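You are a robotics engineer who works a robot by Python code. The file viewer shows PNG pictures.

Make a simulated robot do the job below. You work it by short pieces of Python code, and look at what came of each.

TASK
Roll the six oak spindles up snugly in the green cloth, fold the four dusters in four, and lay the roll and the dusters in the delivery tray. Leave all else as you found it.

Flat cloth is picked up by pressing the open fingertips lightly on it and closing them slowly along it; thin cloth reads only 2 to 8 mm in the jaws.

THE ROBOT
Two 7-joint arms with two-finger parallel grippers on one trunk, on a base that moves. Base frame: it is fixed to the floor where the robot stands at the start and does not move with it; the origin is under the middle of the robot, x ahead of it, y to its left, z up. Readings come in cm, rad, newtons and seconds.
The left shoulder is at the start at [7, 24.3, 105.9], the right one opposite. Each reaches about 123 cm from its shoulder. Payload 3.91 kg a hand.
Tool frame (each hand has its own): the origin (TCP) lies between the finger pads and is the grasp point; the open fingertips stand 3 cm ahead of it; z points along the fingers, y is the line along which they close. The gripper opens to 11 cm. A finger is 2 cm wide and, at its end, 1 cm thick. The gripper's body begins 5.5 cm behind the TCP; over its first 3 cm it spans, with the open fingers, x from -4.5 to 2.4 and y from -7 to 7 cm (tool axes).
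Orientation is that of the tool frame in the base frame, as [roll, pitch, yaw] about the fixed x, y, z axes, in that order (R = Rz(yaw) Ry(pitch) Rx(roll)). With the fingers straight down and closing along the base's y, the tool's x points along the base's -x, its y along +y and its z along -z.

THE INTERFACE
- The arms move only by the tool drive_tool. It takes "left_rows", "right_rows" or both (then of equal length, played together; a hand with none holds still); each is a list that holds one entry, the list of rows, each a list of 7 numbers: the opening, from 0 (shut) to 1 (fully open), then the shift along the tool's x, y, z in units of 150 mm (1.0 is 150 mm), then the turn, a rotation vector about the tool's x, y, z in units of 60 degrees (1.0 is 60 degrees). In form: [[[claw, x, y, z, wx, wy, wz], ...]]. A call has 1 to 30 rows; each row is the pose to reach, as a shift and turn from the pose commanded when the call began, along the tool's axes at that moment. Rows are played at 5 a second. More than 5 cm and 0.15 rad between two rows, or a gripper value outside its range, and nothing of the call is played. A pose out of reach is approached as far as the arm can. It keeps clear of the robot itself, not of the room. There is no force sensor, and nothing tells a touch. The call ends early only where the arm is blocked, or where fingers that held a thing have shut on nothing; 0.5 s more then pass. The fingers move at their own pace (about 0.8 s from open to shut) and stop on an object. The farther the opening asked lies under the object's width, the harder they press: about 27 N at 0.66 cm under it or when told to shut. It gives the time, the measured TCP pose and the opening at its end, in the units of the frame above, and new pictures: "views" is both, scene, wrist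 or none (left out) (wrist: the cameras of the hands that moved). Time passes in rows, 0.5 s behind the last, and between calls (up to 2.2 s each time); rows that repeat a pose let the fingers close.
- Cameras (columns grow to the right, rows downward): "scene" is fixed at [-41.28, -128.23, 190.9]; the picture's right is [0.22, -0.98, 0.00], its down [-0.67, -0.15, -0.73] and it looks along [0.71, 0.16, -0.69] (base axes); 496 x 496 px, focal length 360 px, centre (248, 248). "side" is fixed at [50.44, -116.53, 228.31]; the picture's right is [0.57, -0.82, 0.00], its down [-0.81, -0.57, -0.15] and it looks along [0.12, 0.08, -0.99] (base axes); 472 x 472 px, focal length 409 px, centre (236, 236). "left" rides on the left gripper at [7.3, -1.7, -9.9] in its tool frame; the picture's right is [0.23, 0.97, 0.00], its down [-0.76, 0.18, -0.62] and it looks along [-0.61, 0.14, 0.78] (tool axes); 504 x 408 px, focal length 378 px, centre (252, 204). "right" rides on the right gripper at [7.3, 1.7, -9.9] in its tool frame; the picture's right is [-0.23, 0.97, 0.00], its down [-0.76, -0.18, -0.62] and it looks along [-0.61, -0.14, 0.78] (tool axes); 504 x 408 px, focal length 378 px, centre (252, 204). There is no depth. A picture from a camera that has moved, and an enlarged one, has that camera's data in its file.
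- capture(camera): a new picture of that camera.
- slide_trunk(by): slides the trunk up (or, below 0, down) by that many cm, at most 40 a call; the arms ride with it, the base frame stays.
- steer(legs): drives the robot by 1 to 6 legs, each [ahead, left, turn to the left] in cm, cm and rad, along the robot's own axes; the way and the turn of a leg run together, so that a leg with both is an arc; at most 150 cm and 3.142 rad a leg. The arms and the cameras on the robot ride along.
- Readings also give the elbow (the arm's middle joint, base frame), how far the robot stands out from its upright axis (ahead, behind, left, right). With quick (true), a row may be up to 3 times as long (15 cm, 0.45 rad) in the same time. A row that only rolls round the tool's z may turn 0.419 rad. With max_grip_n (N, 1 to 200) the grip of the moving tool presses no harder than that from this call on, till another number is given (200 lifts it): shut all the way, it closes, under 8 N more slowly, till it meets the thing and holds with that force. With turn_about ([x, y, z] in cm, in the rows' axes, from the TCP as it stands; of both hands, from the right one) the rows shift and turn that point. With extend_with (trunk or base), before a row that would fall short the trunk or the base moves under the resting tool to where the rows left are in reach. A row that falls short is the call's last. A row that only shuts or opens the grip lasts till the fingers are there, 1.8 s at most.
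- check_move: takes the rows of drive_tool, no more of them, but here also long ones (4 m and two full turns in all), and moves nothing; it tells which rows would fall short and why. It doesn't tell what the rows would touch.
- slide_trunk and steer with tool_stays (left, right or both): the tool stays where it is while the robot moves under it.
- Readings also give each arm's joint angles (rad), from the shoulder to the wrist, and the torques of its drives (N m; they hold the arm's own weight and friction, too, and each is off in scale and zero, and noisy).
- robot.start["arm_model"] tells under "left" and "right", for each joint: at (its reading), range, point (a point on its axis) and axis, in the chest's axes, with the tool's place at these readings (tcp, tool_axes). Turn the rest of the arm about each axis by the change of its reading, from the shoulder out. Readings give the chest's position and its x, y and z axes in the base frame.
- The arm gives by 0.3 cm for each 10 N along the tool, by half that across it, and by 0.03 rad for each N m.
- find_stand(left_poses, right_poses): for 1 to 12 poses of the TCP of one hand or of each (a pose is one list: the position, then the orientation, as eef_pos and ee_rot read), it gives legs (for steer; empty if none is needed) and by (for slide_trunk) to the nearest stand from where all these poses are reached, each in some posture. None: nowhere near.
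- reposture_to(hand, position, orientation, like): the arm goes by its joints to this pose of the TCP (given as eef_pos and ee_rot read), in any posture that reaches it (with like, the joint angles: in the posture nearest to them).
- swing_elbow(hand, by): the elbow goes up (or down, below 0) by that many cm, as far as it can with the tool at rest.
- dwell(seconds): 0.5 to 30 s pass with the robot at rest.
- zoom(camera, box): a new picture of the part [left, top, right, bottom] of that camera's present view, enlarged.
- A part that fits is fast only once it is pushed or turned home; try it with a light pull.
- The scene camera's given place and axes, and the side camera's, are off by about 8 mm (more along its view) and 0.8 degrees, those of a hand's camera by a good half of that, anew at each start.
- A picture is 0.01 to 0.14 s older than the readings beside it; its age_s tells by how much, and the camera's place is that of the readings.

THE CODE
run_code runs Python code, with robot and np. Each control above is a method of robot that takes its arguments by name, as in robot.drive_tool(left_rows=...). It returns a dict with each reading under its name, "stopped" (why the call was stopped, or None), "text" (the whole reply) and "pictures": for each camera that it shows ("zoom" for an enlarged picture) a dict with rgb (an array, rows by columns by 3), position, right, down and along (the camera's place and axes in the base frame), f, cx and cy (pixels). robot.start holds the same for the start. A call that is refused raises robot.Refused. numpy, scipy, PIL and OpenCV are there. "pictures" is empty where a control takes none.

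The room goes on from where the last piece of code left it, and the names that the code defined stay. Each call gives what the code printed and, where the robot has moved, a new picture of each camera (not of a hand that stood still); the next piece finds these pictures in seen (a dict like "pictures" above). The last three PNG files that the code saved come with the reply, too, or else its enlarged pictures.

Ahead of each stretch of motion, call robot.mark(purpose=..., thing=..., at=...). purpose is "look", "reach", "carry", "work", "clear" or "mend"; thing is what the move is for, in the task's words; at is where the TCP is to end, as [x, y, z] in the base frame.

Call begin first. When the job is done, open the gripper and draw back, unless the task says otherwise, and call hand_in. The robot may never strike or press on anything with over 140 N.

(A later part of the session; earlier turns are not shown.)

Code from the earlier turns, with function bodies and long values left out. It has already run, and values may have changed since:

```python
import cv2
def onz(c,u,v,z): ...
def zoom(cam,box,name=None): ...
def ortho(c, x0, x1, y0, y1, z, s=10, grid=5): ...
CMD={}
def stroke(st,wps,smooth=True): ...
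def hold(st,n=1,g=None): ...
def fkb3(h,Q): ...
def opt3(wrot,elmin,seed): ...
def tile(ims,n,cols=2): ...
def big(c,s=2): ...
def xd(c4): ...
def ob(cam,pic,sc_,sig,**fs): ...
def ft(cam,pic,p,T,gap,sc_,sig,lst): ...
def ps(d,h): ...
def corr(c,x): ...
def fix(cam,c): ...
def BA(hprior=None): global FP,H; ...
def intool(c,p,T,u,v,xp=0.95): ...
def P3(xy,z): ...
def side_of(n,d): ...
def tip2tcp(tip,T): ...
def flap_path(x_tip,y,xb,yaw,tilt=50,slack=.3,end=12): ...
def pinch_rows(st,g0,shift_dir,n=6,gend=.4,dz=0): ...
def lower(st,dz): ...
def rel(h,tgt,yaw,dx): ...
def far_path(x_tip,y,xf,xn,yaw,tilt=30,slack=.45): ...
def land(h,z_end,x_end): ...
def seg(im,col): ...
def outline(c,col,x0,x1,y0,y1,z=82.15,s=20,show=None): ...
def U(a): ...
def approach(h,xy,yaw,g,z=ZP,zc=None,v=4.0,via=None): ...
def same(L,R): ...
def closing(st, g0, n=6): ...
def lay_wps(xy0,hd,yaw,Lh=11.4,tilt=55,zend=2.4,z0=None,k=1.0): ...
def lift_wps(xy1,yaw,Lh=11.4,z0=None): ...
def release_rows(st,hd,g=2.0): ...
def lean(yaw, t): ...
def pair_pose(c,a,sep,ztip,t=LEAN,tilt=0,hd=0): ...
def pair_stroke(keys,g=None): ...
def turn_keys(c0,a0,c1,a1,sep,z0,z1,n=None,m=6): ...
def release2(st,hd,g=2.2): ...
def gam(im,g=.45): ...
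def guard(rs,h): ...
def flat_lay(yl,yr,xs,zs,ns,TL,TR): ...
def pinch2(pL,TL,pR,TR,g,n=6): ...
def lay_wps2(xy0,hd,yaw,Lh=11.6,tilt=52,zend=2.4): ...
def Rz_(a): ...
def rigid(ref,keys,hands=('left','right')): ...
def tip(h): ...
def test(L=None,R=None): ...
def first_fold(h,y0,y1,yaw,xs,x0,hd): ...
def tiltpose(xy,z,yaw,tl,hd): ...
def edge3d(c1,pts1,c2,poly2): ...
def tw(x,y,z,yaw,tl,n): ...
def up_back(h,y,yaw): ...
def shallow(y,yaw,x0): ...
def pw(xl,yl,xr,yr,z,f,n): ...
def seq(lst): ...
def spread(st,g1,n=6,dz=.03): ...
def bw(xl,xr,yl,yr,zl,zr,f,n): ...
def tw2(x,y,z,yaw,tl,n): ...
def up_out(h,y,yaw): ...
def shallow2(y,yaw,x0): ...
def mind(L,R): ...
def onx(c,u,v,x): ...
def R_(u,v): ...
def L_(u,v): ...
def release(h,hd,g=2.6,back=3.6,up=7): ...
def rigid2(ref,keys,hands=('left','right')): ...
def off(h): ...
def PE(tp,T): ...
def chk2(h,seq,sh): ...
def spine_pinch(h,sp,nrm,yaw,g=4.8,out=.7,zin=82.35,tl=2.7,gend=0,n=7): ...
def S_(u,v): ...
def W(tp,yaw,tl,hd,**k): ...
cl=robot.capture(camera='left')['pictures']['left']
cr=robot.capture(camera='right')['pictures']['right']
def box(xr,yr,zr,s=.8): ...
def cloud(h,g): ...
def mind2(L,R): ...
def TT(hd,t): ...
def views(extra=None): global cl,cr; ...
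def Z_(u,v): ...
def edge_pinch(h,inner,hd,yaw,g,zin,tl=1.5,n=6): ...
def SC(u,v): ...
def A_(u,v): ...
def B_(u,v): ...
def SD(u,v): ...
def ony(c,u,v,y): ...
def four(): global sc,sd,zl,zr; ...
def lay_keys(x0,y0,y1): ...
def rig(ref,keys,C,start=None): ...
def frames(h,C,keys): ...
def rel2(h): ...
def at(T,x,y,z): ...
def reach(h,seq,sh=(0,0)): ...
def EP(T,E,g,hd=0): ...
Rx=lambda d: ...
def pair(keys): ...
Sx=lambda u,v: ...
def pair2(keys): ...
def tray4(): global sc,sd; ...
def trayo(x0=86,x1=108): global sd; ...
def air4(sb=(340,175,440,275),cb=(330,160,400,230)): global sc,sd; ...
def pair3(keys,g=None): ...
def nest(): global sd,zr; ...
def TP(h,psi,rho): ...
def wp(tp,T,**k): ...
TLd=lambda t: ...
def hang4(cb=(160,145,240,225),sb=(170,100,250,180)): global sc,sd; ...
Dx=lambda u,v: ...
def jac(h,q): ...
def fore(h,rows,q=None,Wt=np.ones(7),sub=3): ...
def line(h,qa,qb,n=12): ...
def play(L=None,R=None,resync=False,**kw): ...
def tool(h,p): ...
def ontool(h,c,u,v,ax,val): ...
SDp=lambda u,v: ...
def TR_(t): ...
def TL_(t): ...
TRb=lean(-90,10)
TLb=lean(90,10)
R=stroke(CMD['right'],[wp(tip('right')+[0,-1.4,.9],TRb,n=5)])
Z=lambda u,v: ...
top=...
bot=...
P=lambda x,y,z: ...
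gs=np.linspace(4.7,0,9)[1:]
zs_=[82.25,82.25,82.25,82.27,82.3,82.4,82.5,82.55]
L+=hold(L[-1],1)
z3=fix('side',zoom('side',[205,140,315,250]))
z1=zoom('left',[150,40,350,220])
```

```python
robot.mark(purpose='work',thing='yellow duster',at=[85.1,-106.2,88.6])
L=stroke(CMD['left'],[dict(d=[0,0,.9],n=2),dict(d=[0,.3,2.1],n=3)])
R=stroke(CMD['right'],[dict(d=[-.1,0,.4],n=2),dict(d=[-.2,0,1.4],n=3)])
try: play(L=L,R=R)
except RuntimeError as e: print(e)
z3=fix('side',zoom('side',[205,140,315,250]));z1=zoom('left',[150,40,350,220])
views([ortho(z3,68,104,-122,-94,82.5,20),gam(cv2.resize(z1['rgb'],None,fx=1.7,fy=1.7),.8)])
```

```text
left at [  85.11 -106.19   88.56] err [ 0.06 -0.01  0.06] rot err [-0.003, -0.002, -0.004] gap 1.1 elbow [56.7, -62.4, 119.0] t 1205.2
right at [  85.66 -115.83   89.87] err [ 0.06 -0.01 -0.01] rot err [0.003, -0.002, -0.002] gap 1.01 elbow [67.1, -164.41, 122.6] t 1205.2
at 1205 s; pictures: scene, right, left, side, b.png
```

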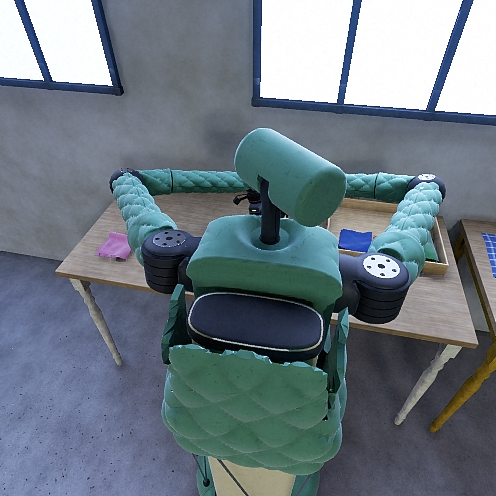

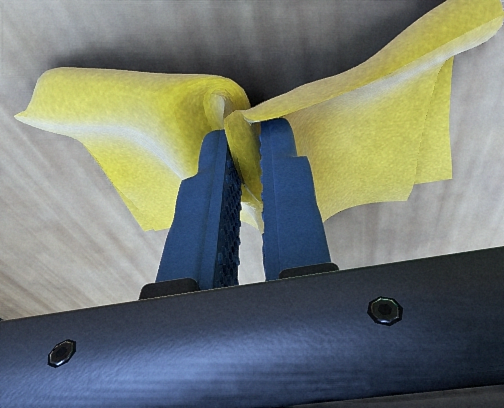

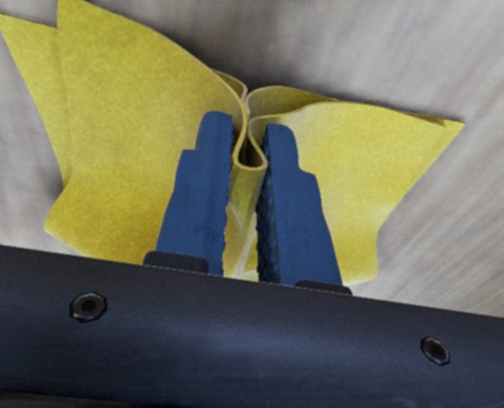

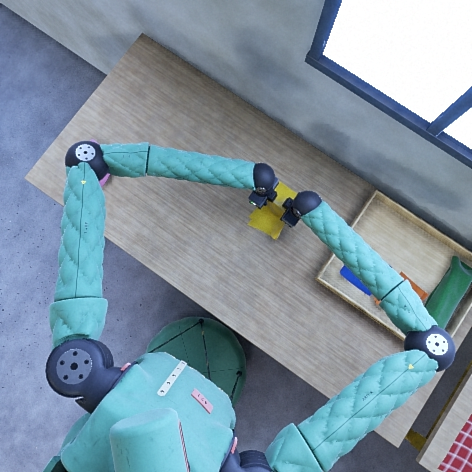

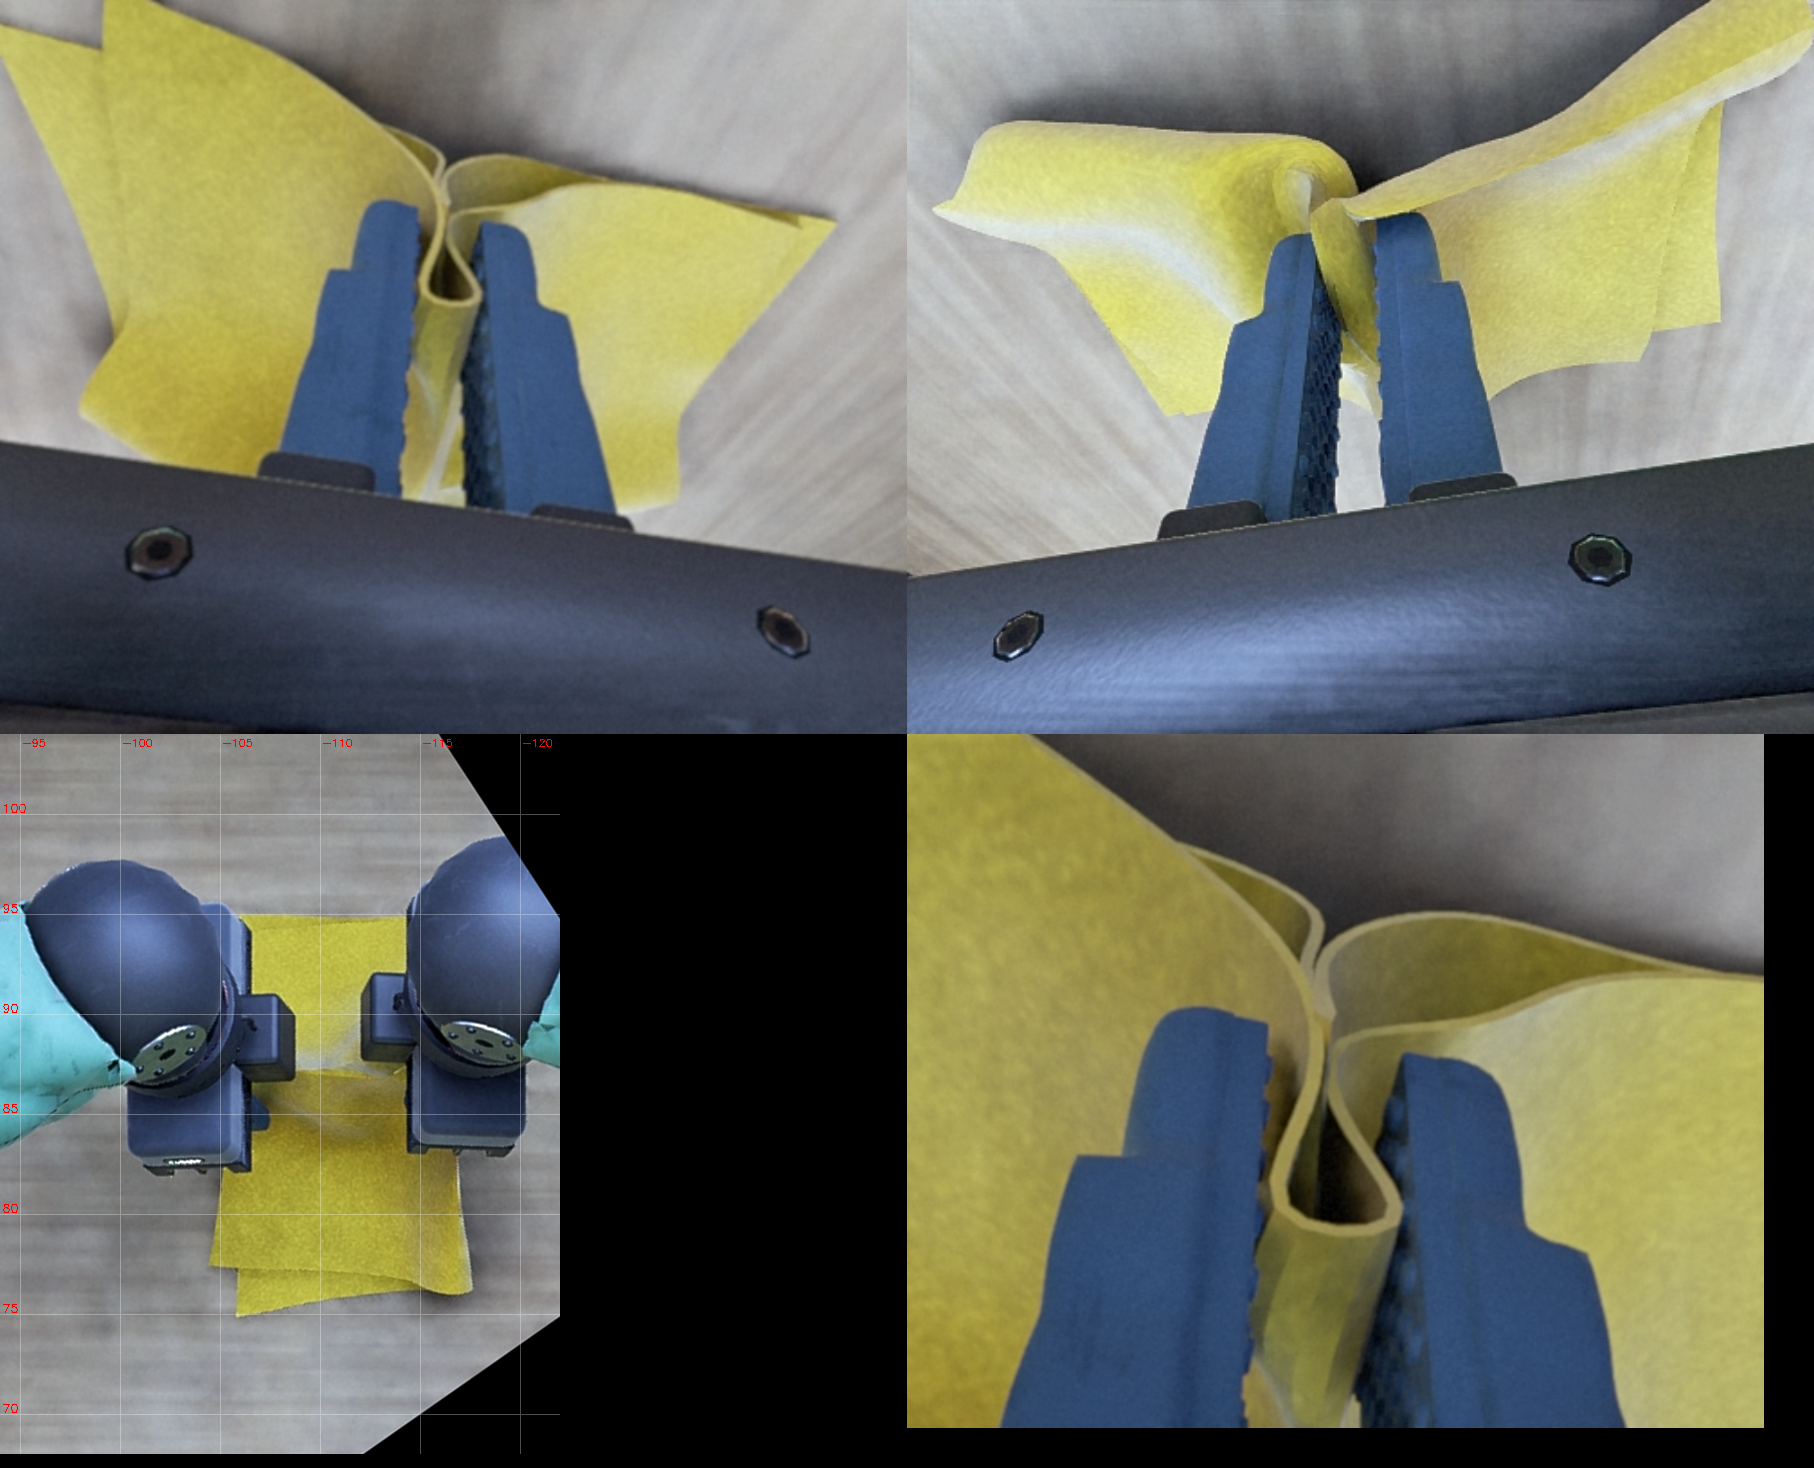

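```python
robot.mark(purpose='mend',thing='yellow duster',at=[84.9,-106.5,85.5])
L=stroke(CMD['left'],[dict(p=P(85.05,-107.0,82.65),n=4)])
L+=[(P(85.05+.7*f,-107.0,82.7),TLb,1.1+2.1*f) for f in(.4,.8,1,1)]
print(mind2(L,hold(CMD['right'],len(L))));assert mind2(L,hold(CMD['right'],len(L)))[0]>.9
try: play(L=L)
except RuntimeError as e: print(e)
z3=fix('side',zoom('side',[205,140,315,250]));z1=zoom('left',[150,40,350,220])
views([ortho(z3,68,104,-122,-94,82.5,20),gam(cv2.resize(z1['rgb'],None,fx=1.7,fy=1.7),.8)])
```

```text
(1.68, 0, [-5.5, 3.5, -9.1], [-5.5, -2.7, -7.5])
left at [  85.89 -106.46   85.76] err [0.14 0.02 0.11] rot err [0.002, 0.004, -0.004] gap 3.19 elbow [57.2, -63.3, 117.5] t 1207.5
at 1208 s; pictures: scene, left, side, b.png
```

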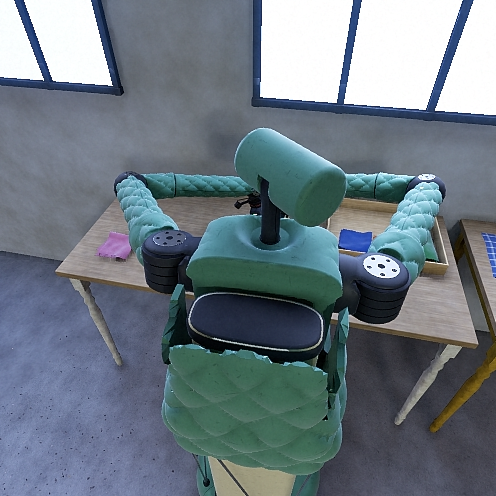

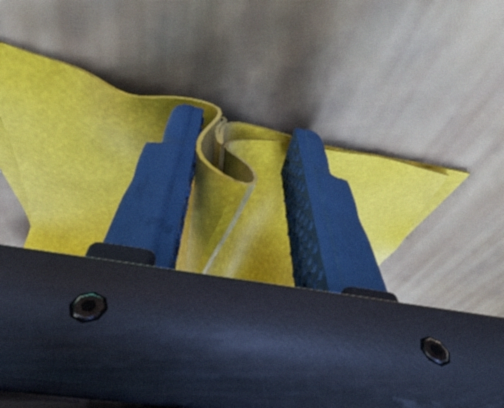

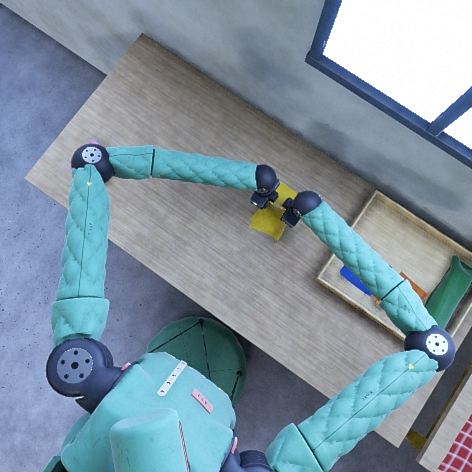

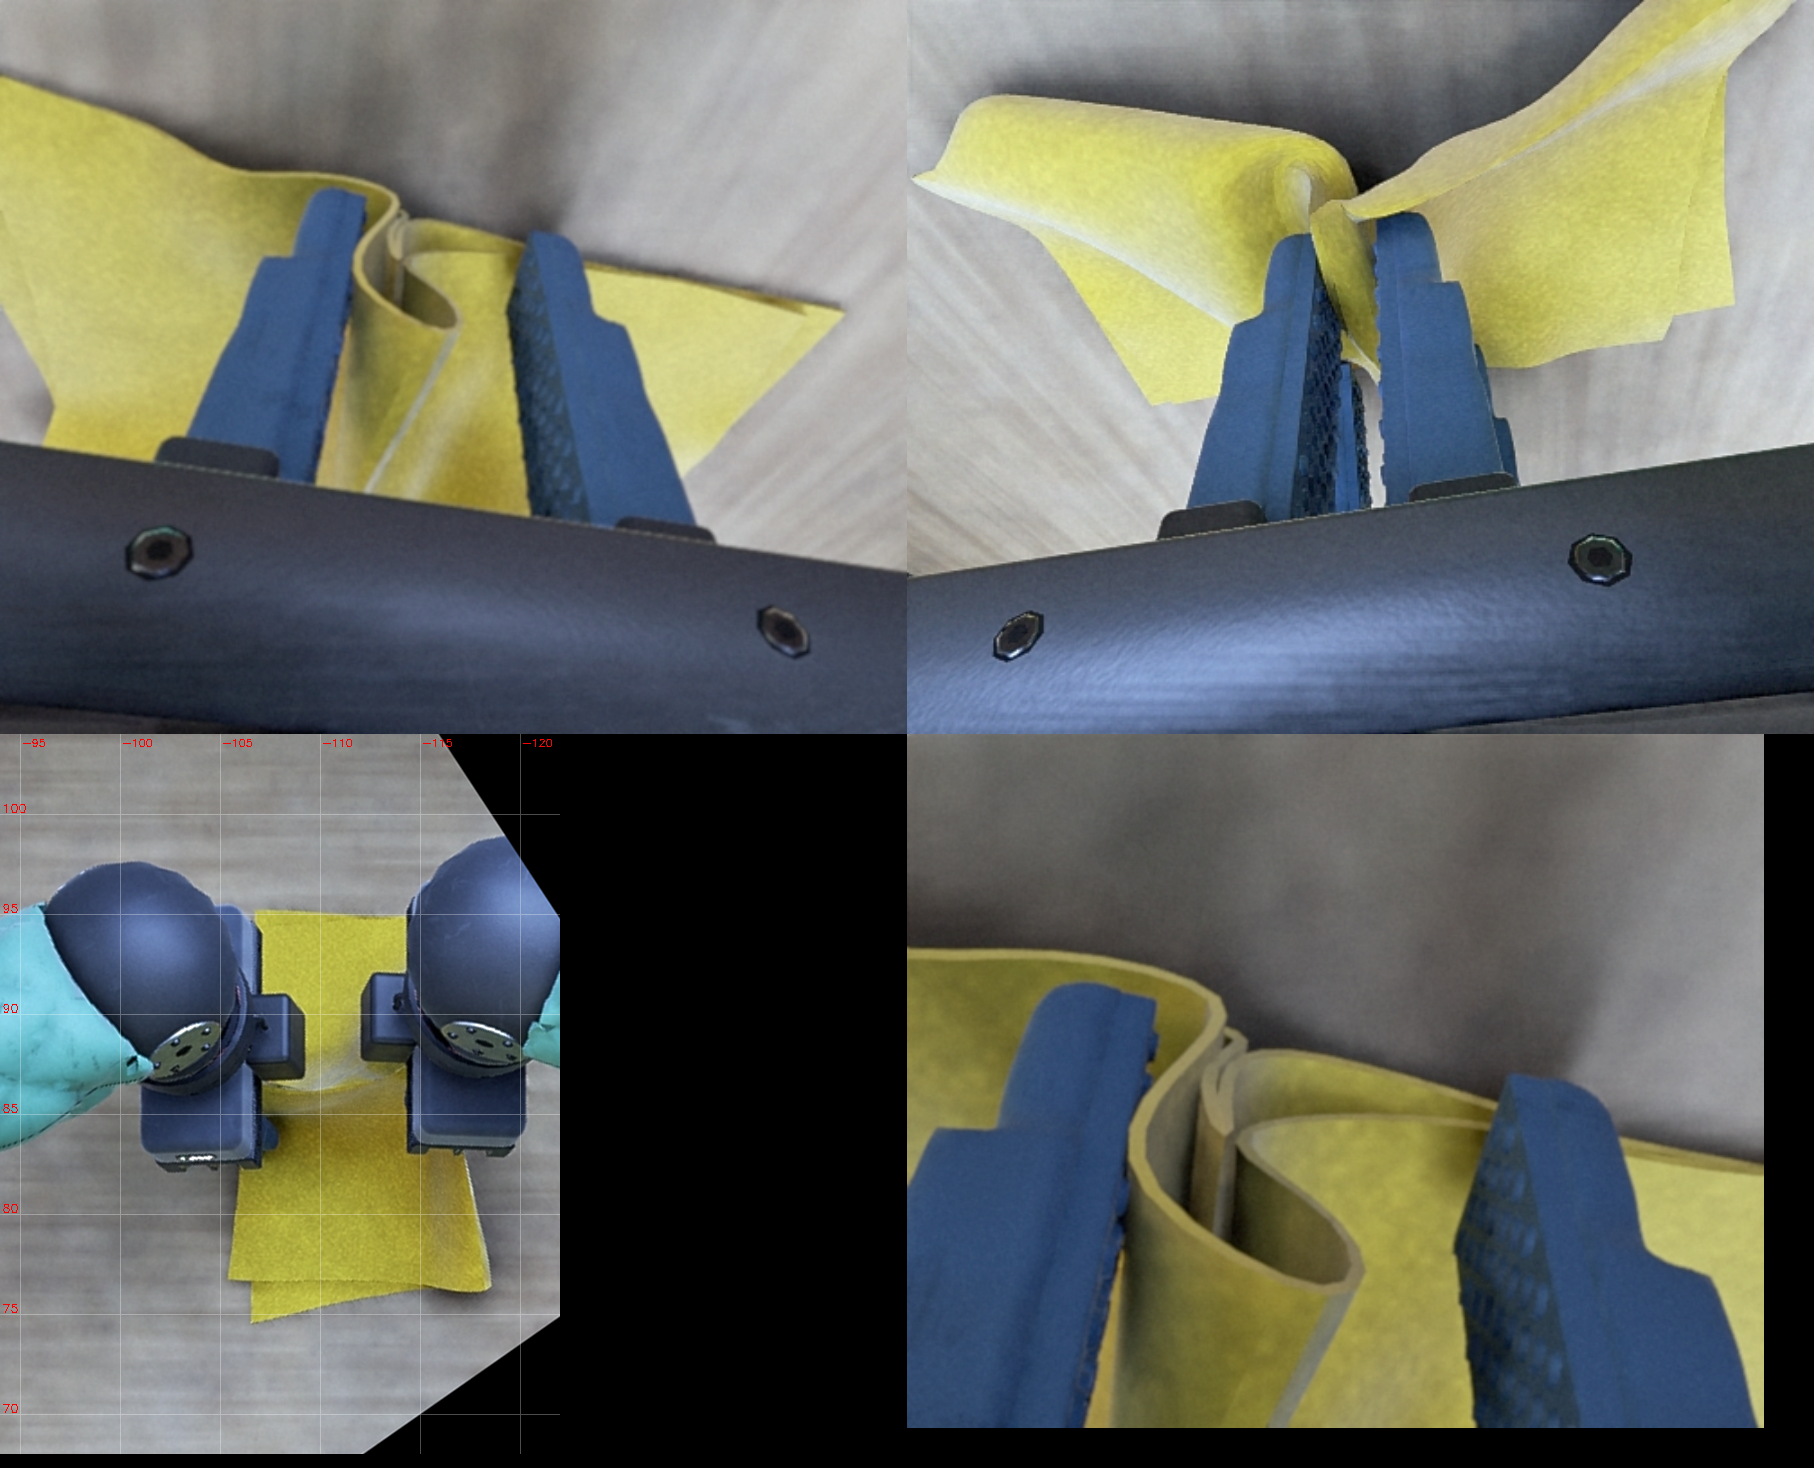

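```python
L=stroke(CMD['left'],[dict(p=P(85.75,-107.4,82.6),n=1.5),dict(p=P(85.75,-107.4,82.25),n=1.5)],smooth=False)
for g,x,z in((2.7,85.5,82.25),(2.2,85.25,82.25),(1.7,85.0,82.25),(1.2,84.85,82.3),(.6,84.8,82.4),(0,84.8,82.45),(0,84.8,82.45)):
    L.append((P(x,-107.4,z),TLb,g))
print(mind2(L,hold(CMD['right'],len(L))));assert mind2(L,hold(CMD['right'],len(L)))[0]>.9
try: play(L=L)
except RuntimeError as e: print(e)
z3=fix('side',zoom('side',[205,140,315,250]));z1=zoom('left',[150,40,350,220])
views([ortho(z3,68,104,-122,-94,82.5,20),gam(cv2.resize(z1['rgb'],None,fx=1.7,fy=1.7),.8)])
```

```text
(1.52, 1, [-5.5, 2.7, -11.4], [-5.5, -2.7, -7.5])
left at [  84.95 -106.87   85.42] err [0.15 0.01 0.02] rot err [-0.001, 0.002, -0.004] gap 0.52 elbow [57.0, -63.2, 117.1] t 1214.4
at 1214 s; pictures: scene, left, side, b.png
```

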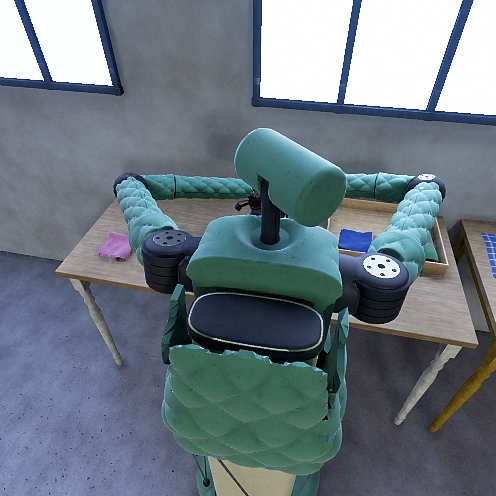

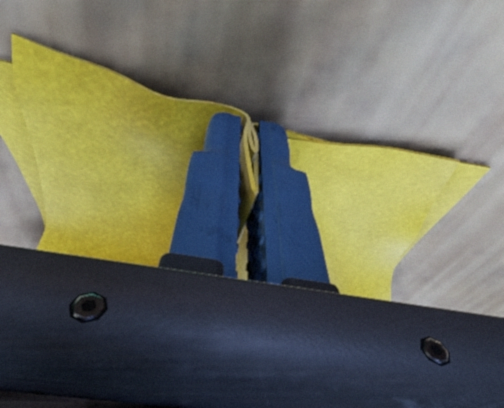

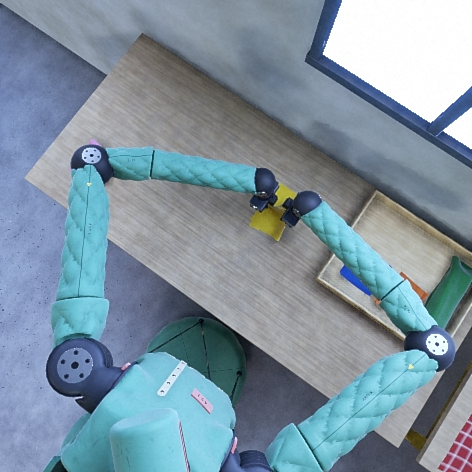

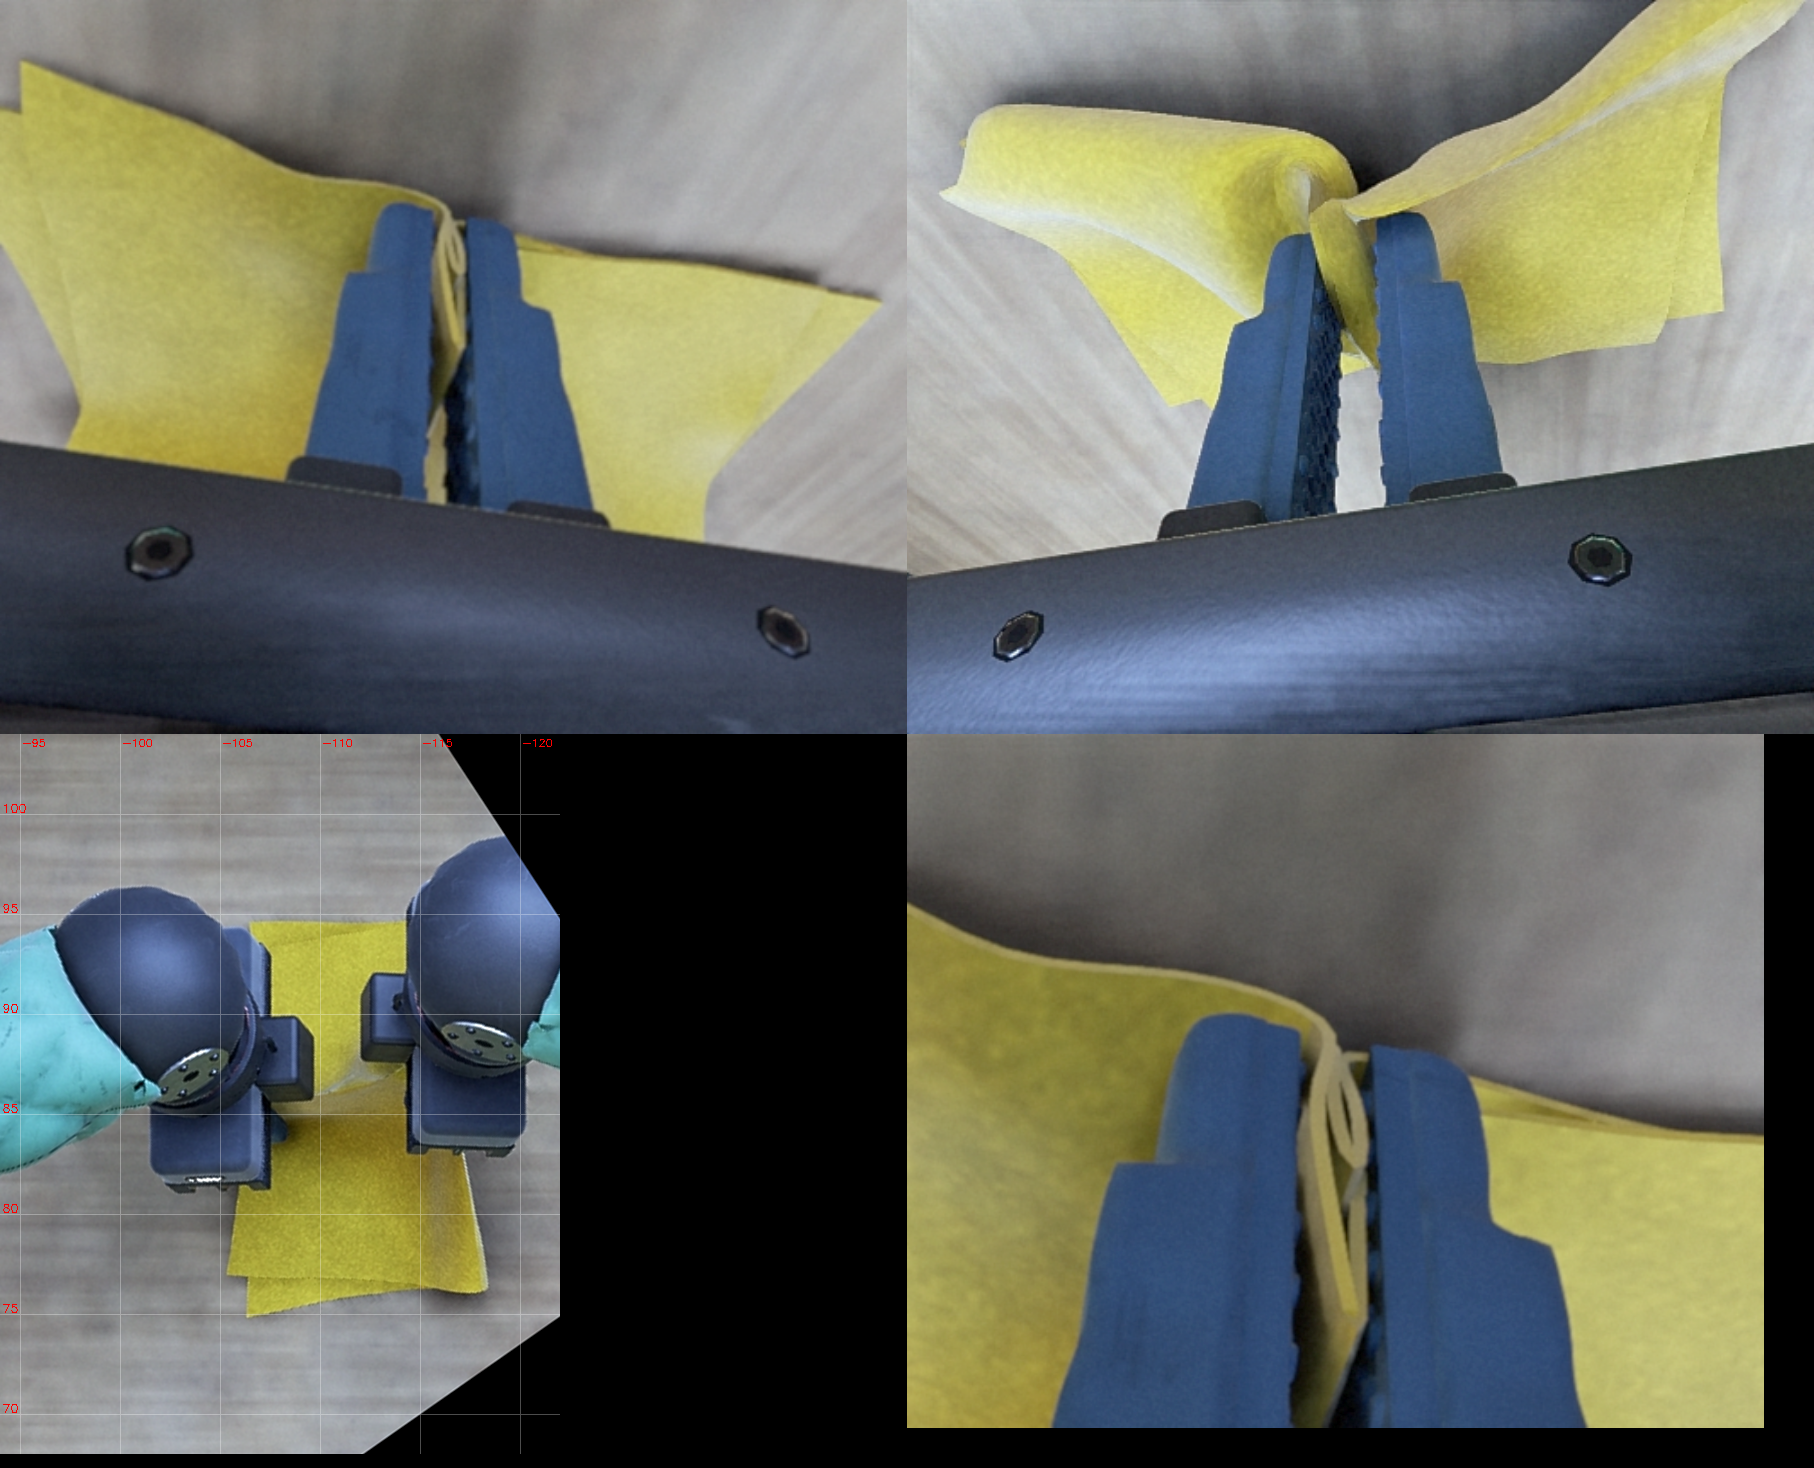

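```python
robot.mark(purpose='work',thing='yellow duster',at=[85,-106.4,105.5])
L=stroke(CMD['left'],[dict(d=[0,0,1],n=2),dict(d=[.1,.5,3.4],n=3),dict(d=[.1,.4,5],n=3),dict(d=[0,0,10.6],n=6)])
R=stroke(CMD['right'],[dict(d=[0,0,.1],n=2),dict(d=[-.2,0,1.2],n=3),dict(d=[-.3,-.2,4.6],n=3),dict(d=[0,0,10.6],n=6)])
print(mind2(L,R))
try:
    play(L=L[:6],R=R[:6])
    z1=zoom('left',[150,40,350,220])
except RuntimeError as e: print(e)
Lrest,Rrest=L[6:],R[6:]
views([gam(cv2.resize(z1['rgb'],None,fx=1.7,fy=1.7),.8)])
```

```text
(1.37, 2, [-5.5, 3.5, -10.6], [-5.5, -2.7, -7.5])
left at [  84.98 -106.38   90.03] err [0.08 0.01 0.09] rot err [-0.001, -0.001, -0.004] gap 0.52 elbow [56.8, -62.3, 119.4] t 1216.1
right at [  85.35 -115.83   91.48] err [-0.04  0.01  0.01] rot err [0.003, -0.002, -0.0] gap 1.01 elbow [67.0, -164.8, 123.3] t 1216.1
at 1216 s; pictures: scene, right, left, side, b.png
```

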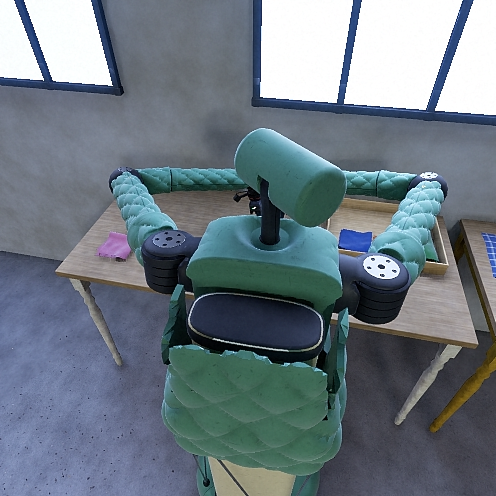

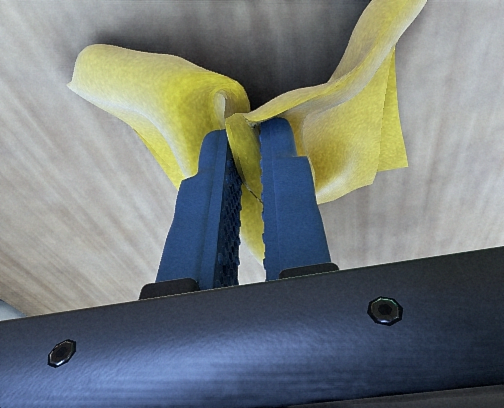

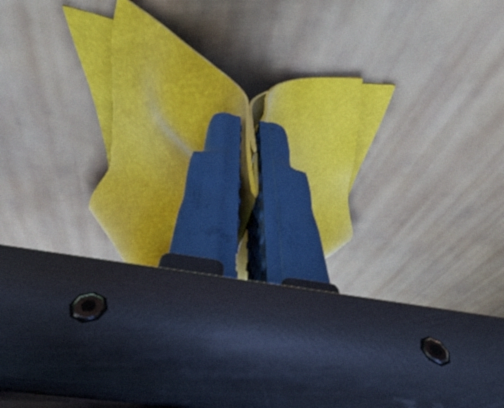

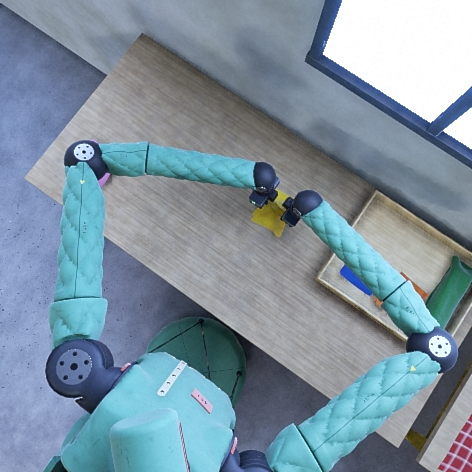

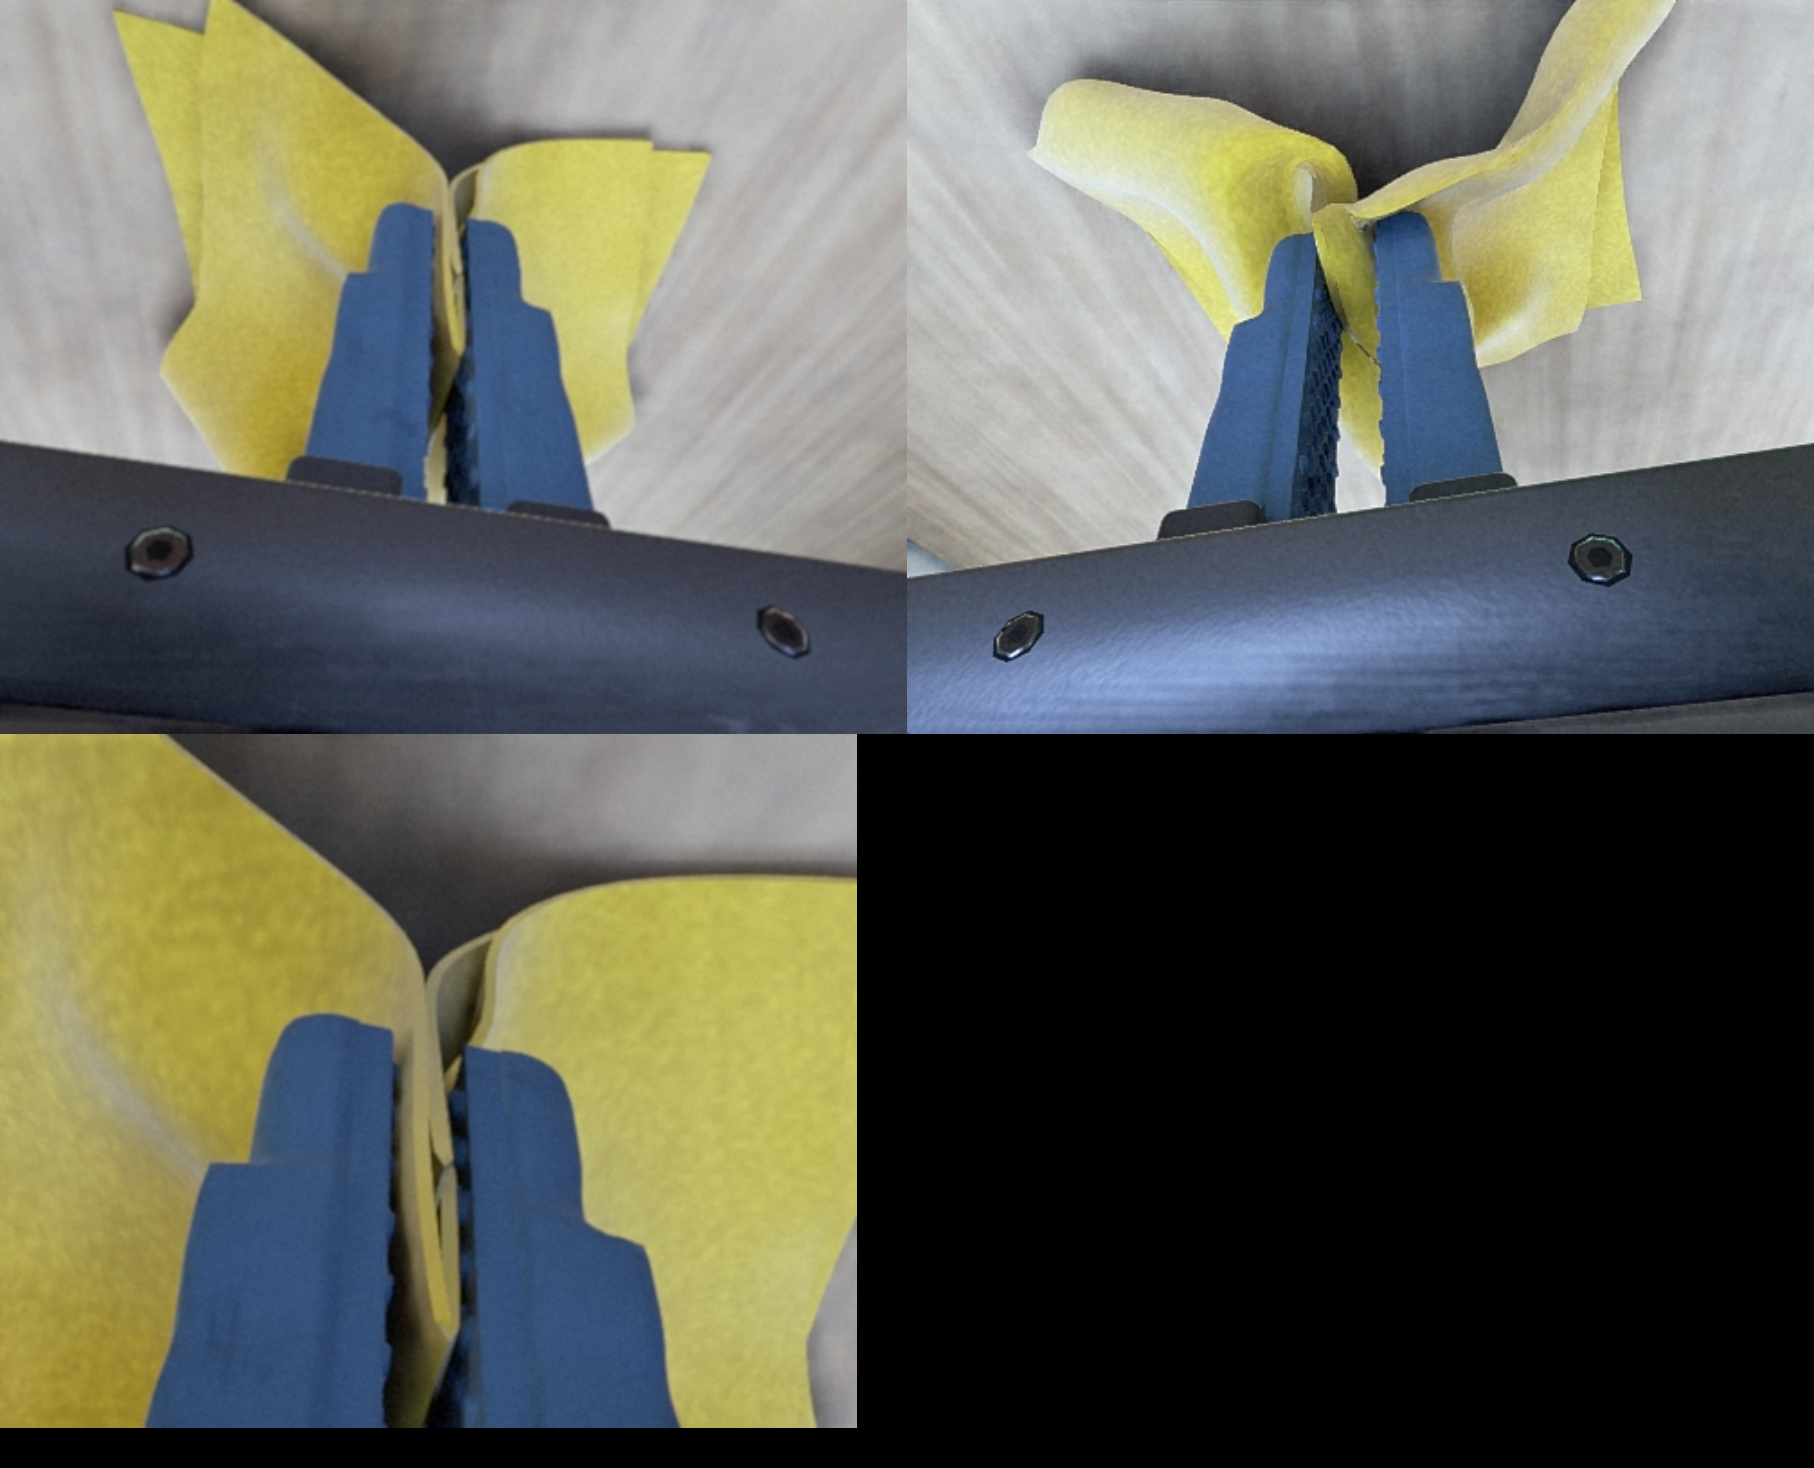

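```python
try: play(L=Lrest,R=Rrest)
except RuntimeError as e: print(e)
print(tip('left'),tip('right'))
z1=zoom('left',[140,0,360,200]);z2=zoom('right',[140,0,360,200]);sd=fix('side',zoom('side',[245,165,315,235]))
tile([gam(cv2.resize(i['rgb'],None,fx=1.7,fy=1.7),.8) for i in(z1,z2,sd)],'a.png')
```

```text
left at [  85.08 -105.95  105.42] err [0.08 0.03 0.02] rot err [-0.001, 0.002, -0.004] gap 0.52 elbow [56.4, -60.9, 126.6] t 1218.5
right at [  85.16 -115.98  106.39] err [0.06 0.04 0.01] rot err [0.003, -0.002, -0.002] gap 1.01 elbow [66.4, -166.2, 131.2] t 1218.5
[  85.   -106.5   102.45] [  85.1  -115.5   103.43]
at 1219 s; pictures: scene, right, left, side, a.png
```

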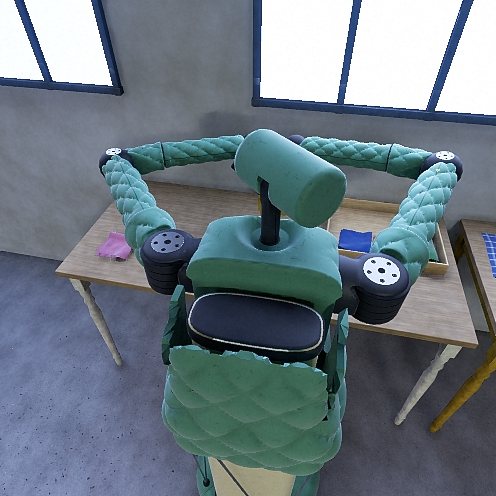

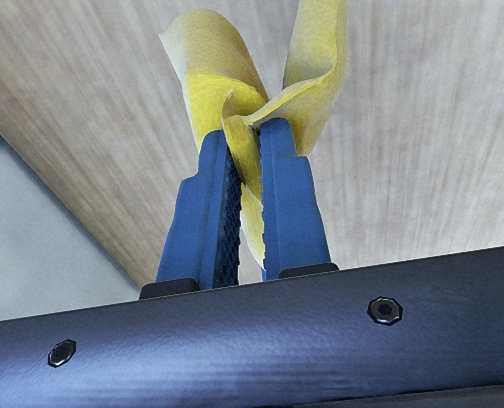

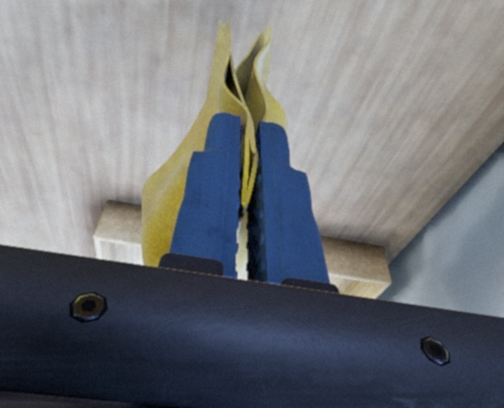

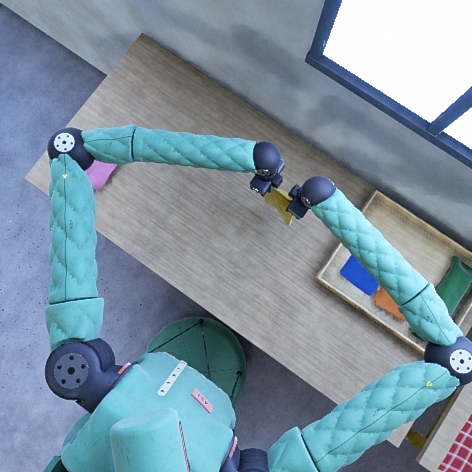

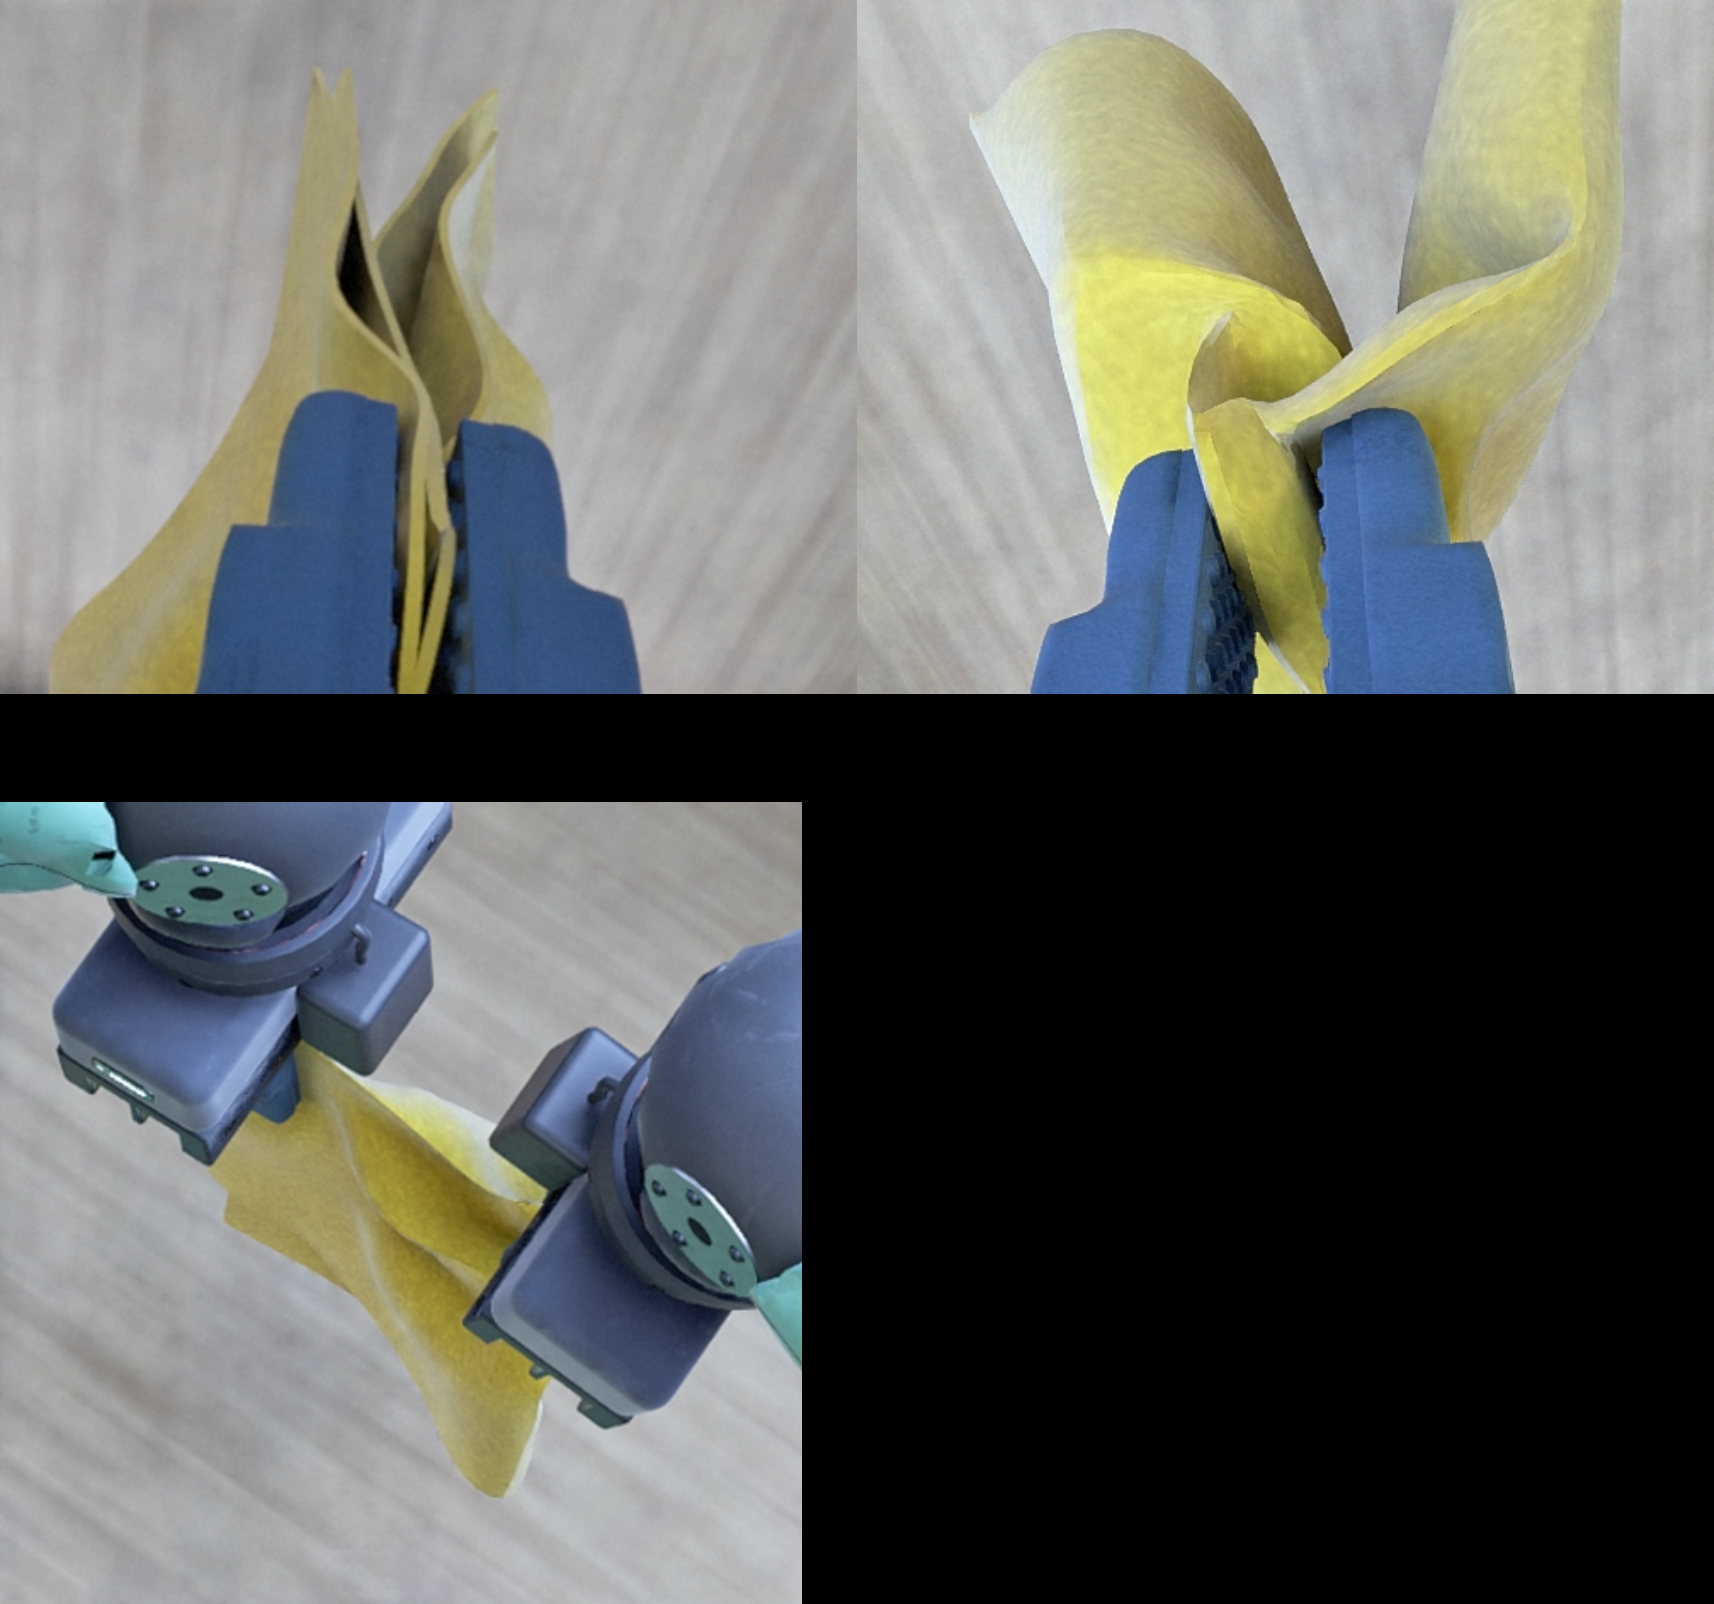

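```python
F=82.9
C0={h:CMD[h] for h in CMD};ref=(tip('left')+tip('right'))/2
C1={'left':(C0['left'][0]+[0,.2,.25],)+C0['left'][1:],'right':(C0['right'][0]+[0,-.2,-.25],)+C0['right'][1:]}
def frames(h,C,keys):
    out=[]
    for xyz,dy,tl,hd,n in keys:
        M=TT(hd,tl)@Rz_(dy);out.append(dict(p=np.array(xyz,float)+M@(C[h][0]-ref),T=M@C[h][1],n=n))
    return out
k1=[((86.5,-115,103.2),0,2,180,2.5),((93,-134,103.4),0,9,180,6),((101,-158,102.5),0,18,180,8),((103,-163.6,99.8),0,20,180,3.5),((103.2,-163.8,F+14),0,20,180,2.5)]
L=stroke(CMD['left'],frames('left',C1,k1));R=stroke(CMD['right'],frames('right',C1,k1))
print(mind2(L,R));test(L,R)
for h,r in(('left',L),('right',R)):
    o=fore(h,r);print(h,[(round(x[1][2]),round(float(x[0][3]),2),round(float(x[0][5]),2)) for x in o[::4]])
```

```text
(2.0, 0, [-5.5, 3.5, -8.3], [-5.5, -3.5, -7.5])
left 25 rows; max step 3.26 0.02
right 25 rows; max step 3.25 0.02
every row is in reach
left [(126, 1.82, -1.38), (126, 1.75, -1.35), (126, 1.59, -1.32), (126, 1.37, -1.28), (126, 1.07, -1.23), (124, 0.79, -1.17), (122, 0.71, -1.14)]
right [(131, 1.75, -1.28), (131, 1.78, -1.27), (130, 1.76, -1.23), (130, 1.69, -1.19), (129, 1.56, -1.12), (127, 1.45, -1.06), (126, 1.41, -1.01)]
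at 1219 s; pictures: scene, side
```

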